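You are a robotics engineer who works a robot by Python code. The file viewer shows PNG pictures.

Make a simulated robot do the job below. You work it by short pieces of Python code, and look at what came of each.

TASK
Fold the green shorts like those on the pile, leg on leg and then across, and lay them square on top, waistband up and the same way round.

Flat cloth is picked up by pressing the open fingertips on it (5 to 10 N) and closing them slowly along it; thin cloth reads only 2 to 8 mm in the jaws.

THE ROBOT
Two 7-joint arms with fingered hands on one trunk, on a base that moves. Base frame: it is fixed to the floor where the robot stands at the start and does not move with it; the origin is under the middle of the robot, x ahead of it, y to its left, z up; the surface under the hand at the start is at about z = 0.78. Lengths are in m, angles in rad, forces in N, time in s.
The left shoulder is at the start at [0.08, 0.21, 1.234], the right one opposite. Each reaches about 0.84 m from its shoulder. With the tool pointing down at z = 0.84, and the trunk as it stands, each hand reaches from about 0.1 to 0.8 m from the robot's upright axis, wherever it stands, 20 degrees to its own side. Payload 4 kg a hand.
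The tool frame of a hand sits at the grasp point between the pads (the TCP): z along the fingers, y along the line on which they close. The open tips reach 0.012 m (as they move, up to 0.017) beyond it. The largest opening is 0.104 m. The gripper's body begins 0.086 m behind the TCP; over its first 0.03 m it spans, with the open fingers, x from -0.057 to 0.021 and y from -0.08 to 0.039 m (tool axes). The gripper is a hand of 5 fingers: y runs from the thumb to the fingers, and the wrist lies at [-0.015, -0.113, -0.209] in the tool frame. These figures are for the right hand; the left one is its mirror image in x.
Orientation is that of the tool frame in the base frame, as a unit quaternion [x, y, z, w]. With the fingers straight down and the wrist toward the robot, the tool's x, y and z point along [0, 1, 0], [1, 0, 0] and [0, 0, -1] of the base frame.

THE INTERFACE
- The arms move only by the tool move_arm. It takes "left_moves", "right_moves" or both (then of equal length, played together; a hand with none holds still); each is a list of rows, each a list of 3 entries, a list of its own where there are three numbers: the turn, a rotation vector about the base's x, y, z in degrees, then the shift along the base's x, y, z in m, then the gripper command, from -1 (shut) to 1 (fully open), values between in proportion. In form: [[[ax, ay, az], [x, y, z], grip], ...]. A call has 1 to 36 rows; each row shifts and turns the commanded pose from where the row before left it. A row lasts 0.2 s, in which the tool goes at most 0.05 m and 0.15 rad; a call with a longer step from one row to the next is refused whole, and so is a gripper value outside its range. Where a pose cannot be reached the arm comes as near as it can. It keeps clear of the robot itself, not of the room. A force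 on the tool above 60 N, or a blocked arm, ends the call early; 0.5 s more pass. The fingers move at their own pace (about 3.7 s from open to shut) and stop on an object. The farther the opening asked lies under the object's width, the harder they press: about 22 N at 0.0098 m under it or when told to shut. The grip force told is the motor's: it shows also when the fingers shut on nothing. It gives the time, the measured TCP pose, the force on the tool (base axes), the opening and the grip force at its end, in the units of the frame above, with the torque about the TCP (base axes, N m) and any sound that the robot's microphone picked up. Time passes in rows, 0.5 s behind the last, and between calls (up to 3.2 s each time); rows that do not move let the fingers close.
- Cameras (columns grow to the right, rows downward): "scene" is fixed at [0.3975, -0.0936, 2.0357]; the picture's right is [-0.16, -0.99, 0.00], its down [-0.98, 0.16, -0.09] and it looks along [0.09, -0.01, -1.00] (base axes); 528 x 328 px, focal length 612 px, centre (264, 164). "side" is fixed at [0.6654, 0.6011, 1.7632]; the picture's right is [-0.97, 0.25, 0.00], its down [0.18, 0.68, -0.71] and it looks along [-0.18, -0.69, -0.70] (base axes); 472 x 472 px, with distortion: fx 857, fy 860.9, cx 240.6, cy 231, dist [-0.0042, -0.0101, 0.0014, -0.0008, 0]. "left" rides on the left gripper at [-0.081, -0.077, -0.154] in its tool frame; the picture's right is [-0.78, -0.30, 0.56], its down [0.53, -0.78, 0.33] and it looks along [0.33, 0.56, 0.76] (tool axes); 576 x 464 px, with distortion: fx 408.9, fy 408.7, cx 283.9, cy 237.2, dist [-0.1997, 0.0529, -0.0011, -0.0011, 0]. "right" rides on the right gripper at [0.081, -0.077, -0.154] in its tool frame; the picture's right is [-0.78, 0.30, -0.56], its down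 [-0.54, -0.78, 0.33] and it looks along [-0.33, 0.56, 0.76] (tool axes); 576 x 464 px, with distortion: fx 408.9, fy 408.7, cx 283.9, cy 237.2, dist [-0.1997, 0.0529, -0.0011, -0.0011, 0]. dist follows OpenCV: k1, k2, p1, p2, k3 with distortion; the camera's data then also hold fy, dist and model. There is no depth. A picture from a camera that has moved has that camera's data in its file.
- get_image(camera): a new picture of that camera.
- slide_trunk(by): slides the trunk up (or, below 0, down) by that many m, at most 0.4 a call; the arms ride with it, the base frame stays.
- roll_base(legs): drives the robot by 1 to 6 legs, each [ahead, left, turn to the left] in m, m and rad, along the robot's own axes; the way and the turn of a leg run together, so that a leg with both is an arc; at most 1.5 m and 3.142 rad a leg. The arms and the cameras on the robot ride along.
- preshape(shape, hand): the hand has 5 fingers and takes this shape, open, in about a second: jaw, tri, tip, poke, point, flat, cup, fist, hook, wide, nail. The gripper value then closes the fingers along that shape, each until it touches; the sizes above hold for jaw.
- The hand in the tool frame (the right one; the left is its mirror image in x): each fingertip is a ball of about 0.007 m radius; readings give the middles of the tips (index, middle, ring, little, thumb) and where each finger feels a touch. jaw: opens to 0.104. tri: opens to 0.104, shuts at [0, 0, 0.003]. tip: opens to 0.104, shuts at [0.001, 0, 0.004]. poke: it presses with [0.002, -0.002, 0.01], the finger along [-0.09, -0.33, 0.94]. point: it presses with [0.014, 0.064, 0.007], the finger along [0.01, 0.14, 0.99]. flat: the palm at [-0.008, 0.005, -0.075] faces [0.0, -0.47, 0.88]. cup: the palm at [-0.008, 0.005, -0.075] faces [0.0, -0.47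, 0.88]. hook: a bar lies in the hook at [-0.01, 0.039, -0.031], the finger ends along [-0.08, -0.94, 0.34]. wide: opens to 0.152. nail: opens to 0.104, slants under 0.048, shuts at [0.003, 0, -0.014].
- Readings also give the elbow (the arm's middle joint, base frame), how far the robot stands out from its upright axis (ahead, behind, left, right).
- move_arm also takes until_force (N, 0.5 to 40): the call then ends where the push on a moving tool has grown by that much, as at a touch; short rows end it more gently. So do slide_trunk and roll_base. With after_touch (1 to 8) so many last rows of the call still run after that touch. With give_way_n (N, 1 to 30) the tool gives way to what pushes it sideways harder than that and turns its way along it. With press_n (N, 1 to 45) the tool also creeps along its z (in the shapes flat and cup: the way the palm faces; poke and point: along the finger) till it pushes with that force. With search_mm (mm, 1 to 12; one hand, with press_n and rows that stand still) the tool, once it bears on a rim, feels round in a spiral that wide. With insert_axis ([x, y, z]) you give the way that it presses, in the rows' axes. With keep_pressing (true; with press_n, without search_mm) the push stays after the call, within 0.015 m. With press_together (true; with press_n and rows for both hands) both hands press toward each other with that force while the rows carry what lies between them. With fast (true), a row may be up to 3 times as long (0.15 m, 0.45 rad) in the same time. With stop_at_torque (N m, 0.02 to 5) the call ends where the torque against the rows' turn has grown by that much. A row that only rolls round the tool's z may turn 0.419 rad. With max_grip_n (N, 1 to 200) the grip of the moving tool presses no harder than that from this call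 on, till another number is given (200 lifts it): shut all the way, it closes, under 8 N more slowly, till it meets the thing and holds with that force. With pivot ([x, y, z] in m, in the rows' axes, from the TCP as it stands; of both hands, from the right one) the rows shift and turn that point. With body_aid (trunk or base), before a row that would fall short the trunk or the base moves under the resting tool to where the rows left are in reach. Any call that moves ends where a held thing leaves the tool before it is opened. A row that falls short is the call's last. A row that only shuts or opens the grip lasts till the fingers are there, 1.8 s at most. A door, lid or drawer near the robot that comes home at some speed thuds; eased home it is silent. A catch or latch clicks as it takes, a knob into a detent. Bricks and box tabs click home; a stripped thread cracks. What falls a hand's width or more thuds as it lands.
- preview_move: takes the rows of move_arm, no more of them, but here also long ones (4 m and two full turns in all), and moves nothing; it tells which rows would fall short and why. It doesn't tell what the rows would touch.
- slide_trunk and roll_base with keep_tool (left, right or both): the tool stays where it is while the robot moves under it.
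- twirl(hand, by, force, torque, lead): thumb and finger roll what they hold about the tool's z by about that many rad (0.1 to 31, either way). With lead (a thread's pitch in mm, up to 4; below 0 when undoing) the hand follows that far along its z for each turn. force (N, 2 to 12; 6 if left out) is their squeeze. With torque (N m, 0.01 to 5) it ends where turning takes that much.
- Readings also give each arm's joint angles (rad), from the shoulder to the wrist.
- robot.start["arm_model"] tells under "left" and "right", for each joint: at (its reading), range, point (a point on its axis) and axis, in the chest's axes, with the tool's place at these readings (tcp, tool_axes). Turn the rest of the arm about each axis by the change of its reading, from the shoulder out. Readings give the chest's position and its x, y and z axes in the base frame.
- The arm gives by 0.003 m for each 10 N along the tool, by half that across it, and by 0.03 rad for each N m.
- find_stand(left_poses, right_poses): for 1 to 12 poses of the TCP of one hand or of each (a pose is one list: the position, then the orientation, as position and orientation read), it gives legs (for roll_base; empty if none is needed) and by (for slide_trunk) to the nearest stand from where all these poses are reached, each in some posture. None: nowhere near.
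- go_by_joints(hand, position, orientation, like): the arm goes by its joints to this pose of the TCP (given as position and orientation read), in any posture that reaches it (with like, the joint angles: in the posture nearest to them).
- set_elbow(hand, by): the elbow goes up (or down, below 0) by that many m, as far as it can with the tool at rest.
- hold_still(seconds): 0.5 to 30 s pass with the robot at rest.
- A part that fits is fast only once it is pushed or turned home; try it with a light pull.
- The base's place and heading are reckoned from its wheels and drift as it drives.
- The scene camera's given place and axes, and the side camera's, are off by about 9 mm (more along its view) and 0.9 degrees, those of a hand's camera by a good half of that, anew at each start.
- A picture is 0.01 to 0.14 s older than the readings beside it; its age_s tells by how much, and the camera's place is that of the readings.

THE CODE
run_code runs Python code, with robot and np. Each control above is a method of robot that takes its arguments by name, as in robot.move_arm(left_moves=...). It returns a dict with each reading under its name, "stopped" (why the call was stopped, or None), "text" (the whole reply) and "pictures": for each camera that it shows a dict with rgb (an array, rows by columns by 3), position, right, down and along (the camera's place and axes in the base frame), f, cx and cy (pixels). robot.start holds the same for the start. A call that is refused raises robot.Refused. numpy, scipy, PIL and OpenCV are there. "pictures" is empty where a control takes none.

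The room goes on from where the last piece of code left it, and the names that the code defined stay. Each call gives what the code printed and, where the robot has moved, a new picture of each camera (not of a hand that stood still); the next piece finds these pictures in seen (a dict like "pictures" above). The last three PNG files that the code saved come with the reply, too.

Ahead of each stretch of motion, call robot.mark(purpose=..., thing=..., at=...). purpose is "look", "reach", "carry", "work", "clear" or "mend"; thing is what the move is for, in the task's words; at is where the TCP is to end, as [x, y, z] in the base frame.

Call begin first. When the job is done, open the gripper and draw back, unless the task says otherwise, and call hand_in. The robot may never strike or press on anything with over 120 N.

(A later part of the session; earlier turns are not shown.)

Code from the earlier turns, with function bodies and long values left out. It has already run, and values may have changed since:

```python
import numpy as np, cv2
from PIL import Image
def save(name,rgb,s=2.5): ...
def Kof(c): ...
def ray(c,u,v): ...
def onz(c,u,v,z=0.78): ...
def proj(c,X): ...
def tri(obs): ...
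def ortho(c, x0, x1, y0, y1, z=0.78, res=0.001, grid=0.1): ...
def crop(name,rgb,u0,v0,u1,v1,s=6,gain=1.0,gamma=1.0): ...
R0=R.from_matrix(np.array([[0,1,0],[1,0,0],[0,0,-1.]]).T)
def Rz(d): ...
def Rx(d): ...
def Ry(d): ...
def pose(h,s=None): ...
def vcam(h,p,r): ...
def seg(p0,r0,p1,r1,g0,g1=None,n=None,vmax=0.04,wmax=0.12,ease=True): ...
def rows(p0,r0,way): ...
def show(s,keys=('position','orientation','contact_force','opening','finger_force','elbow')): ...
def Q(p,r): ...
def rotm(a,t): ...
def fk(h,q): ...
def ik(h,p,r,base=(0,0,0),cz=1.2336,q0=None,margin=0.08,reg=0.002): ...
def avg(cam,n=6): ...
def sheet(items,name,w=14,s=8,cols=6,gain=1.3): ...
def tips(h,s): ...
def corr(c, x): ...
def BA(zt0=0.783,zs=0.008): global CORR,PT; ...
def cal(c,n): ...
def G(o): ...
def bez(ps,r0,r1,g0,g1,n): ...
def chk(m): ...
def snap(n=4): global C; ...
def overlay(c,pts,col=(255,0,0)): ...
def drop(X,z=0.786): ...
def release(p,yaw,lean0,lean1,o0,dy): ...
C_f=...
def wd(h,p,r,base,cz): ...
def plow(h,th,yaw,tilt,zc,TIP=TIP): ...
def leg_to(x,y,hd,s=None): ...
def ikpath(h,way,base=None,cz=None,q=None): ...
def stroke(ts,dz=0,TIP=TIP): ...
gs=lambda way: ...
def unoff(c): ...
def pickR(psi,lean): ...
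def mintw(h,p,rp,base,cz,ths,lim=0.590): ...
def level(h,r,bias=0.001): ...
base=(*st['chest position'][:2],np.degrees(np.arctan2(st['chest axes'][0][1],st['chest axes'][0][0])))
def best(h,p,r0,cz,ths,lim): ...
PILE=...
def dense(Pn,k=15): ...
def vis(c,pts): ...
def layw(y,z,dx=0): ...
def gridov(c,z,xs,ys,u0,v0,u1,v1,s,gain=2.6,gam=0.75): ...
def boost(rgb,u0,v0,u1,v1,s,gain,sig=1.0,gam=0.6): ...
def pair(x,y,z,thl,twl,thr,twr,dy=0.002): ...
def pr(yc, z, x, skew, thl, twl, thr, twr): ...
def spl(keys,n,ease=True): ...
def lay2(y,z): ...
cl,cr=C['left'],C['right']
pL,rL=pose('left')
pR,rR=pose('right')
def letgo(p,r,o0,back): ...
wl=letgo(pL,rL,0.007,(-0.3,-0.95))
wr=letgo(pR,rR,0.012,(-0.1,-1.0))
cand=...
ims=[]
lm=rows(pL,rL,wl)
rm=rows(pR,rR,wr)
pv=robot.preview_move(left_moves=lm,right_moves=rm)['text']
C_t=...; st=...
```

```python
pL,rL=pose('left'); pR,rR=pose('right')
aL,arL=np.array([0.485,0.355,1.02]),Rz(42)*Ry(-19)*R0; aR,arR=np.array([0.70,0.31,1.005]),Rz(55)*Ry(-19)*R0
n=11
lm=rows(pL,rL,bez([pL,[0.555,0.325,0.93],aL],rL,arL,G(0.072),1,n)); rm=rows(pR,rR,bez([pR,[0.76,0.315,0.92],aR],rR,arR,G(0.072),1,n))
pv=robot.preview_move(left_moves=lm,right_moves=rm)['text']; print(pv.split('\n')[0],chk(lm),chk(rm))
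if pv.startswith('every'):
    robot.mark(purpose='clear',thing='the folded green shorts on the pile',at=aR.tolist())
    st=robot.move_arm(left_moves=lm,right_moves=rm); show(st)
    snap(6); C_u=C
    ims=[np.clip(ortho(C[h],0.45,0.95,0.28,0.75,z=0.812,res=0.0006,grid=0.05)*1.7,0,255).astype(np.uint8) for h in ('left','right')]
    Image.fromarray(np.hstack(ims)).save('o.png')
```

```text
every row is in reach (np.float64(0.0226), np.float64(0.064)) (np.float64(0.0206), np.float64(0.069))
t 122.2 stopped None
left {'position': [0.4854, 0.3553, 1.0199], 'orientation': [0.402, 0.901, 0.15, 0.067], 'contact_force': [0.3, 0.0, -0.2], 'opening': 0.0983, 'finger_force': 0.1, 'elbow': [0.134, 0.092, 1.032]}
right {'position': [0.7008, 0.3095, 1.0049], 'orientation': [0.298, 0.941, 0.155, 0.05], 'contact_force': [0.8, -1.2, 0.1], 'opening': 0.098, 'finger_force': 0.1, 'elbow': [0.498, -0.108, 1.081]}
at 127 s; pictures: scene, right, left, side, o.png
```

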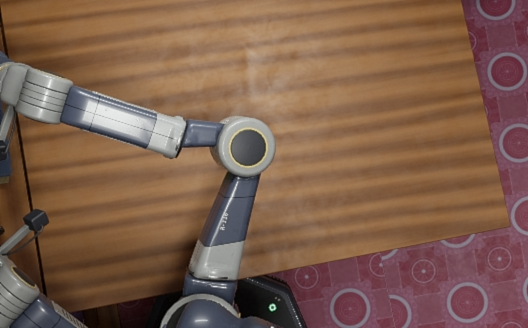

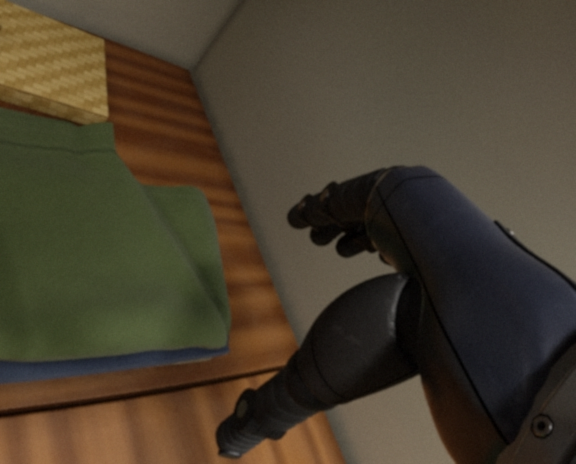

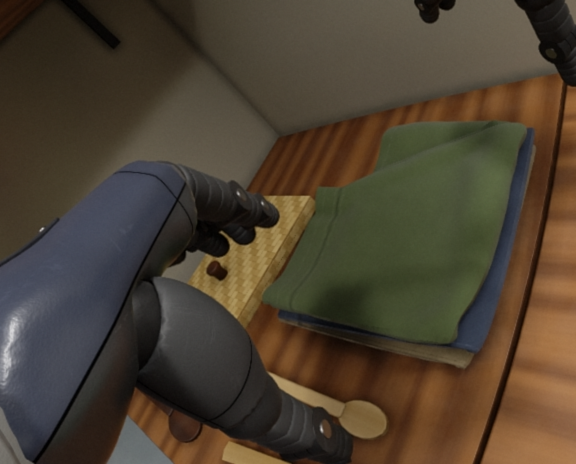

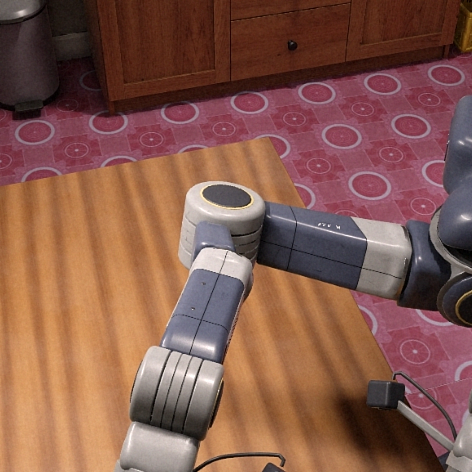

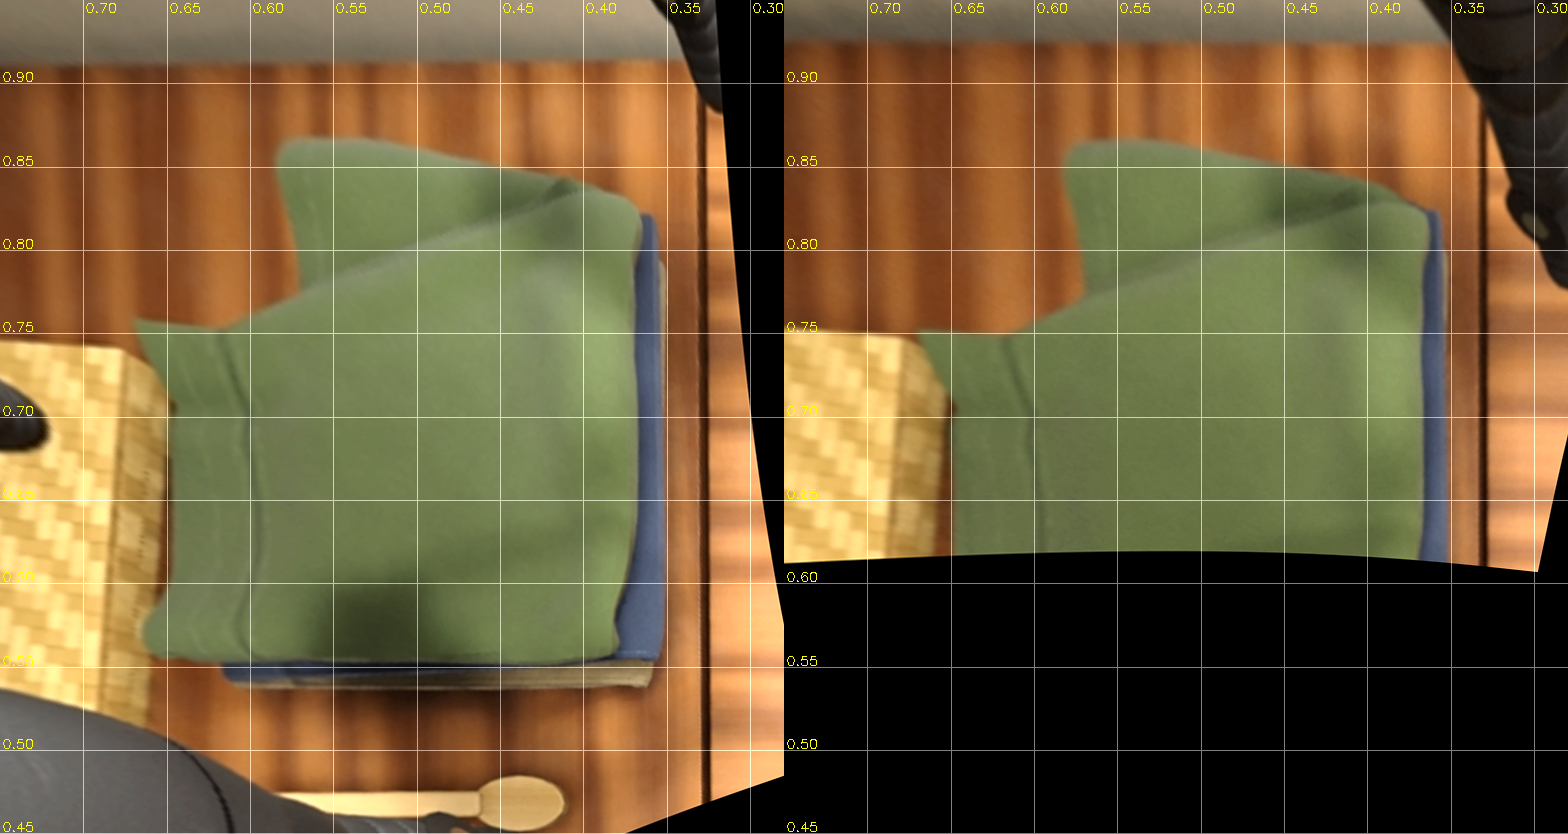

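```python
Image.fromarray(boost(C['left']['rgb'],250,100,550,380,5,2.0,0.3,0.9)).save('a.png')
Image.fromarray(boost(C['right']['rgb'],80,100,280,380,5,2.2,0.3,0.9)).save('b.png')
def sil(c,u0,v0,u1,v1):
    a=cv2.GaussianBlur(np.asarray(c['rgb']).astype(np.float32),(0,0),0.7); m=(a[...,1]>a[...,0]*1.03)&(a[...,1]>a[...,2]*1.15)
    return m
# visual hull heights from all views since letting go
views=[C_u['left'],C_u['right'],C_t['left'],C_t['right']]
xs=np.arange(0.76,0.90,0.005); ys=[0.42,0.46,0.50,0.53,0.55,0.57]; zs=np.arange(0.78,0.87,0.002)
M=[cv2.dilate(sil(c,0,0,0,0).astype(np.uint8),np.ones((2,2),np.uint8)) for c in views]
for y in ys:
    out=[]
    for x in xs[::2]:
        X=np.c_[np.full(len(zs),x),np.full(len(zs),y),zs]; ok=np.ones(len(zs),bool)
        for c,m in zip(views,M):
            uv=proj(c,X).round().astype(int); ins=(uv[:,0]>=0)&(uv[:,0]<576)&(uv[:,1]>=0)&(uv[:,1]<464)
            ok&=~ins|(m[np.clip(uv[:,1],0,463),np.clip(uv[:,0],0,575)]>0)
        out.append('%.3f'%zs[ok].max() if ok.any() else '  -  ')
    print(y,' '.join(out))
print('x   ',' '.join('%.3f'%x for x in xs[::2]))
```

```text
0.42 0.852 0.846 0.842 0.836 0.830 0.826 0.814 0.822 0.812   -     -     -     -     -     -  
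0.46 0.844 0.848 0.846 0.842 0.838 0.834 0.828 0.824 0.816 0.800   -     -     -     -     -  
0.5 0.832 0.832 0.836 0.840 0.840 0.838 0.834 0.830 0.826 0.818 0.808 0.798 0.784   -     -  
0.53 0.828 0.826 0.826 0.828 0.832 0.838 0.836 0.832 0.828 0.820 0.812 0.804 0.790   -     -  
0.55 0.826 0.824 0.822 0.820 0.826 0.830 0.834 0.832 0.828 0.820 0.812 0.804 0.794 0.782   -  
0.57 0.818 0.810 0.808 0.808 0.810 0.812 0.816 0.818 0.820 0.818 0.812 0.802 0.792 0.782   -  
x    0.760 0.770 0.780 0.790 0.800 0.810 0.820 0.830 0.840 0.850 0.860 0.870 0.880 0.890 0.900
at 127 s; pictures: a.png, b.png
```

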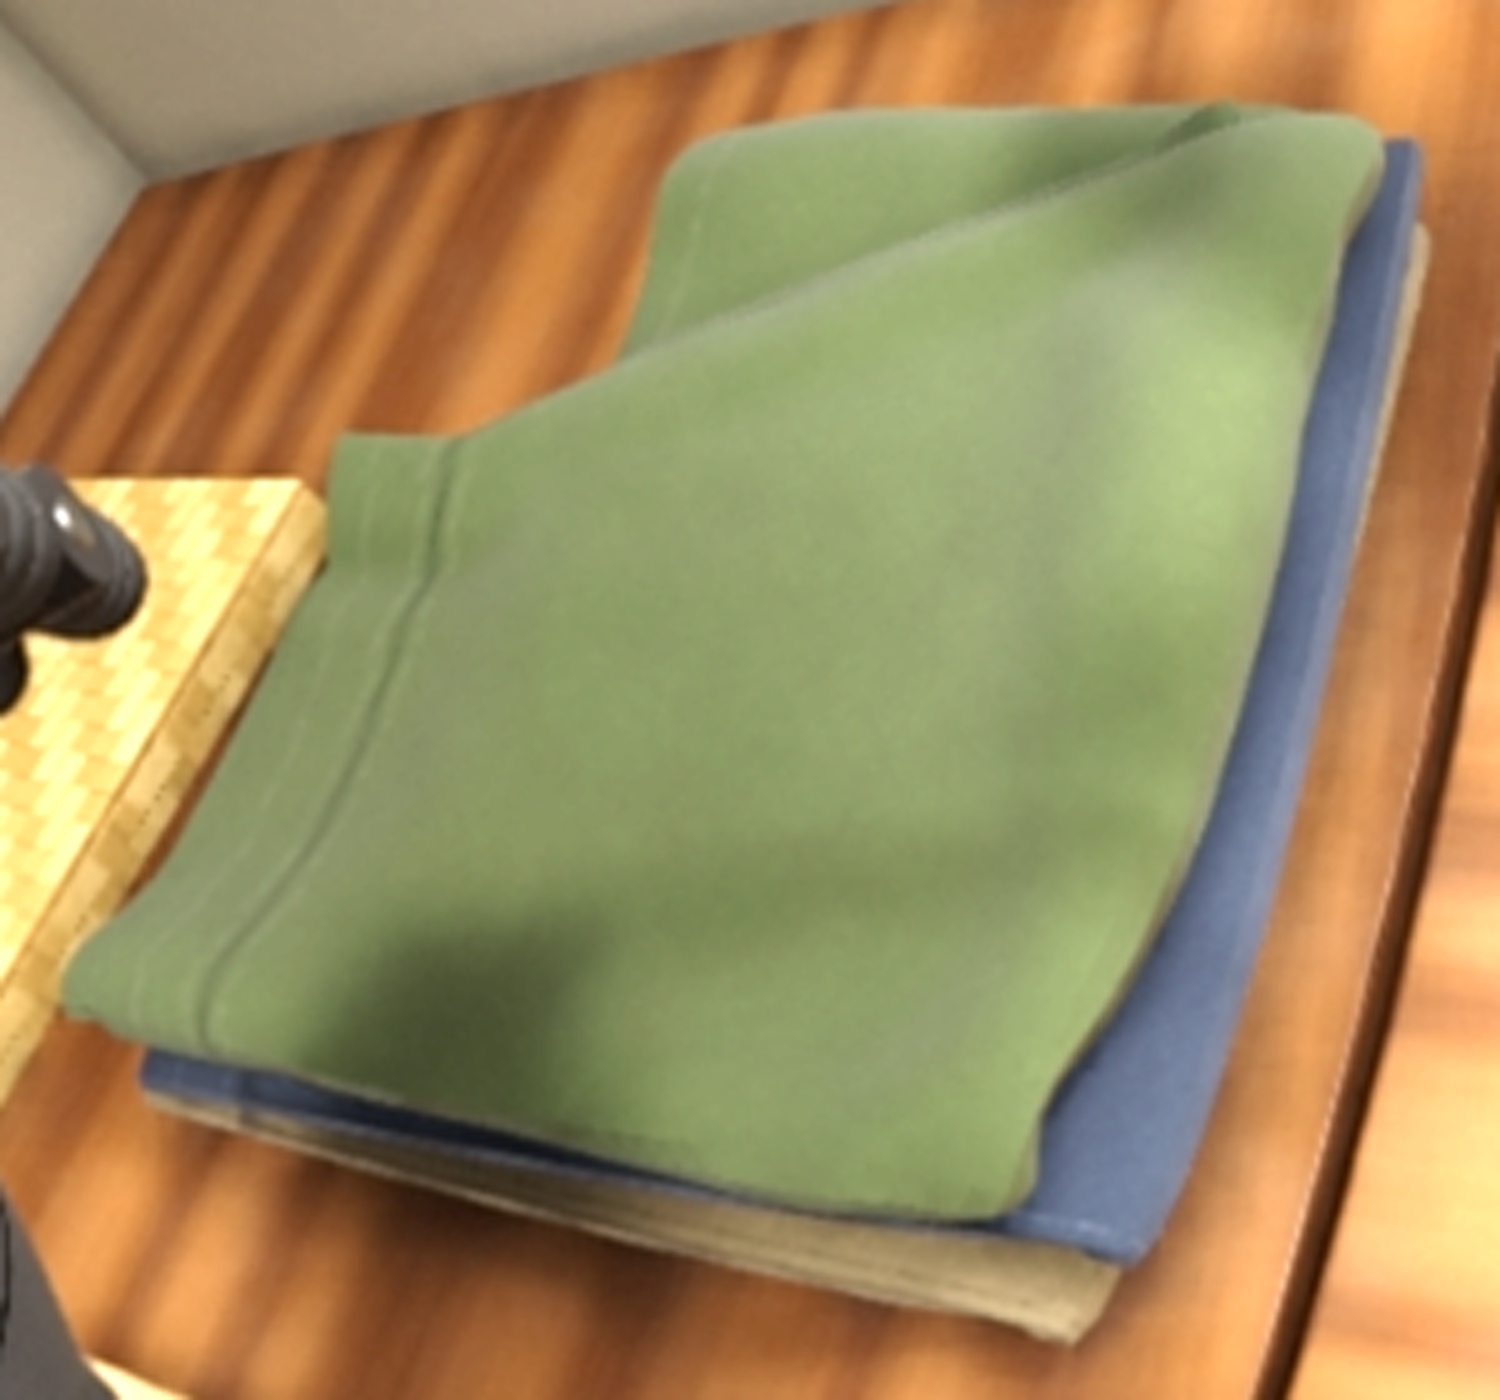

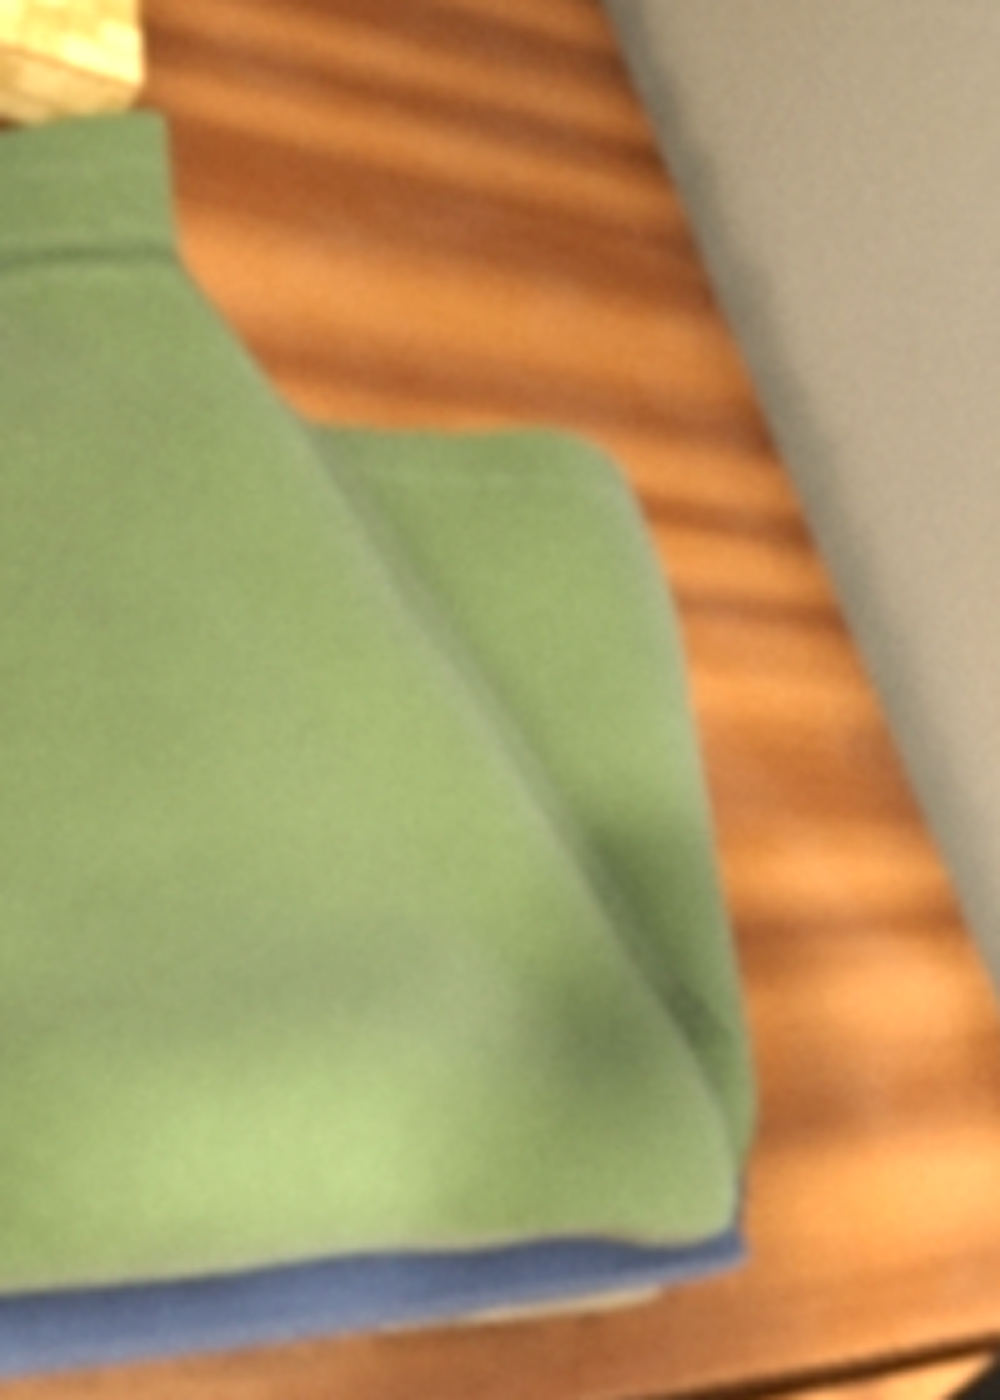

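Request:
hand_in()

```text
Handed in.
```

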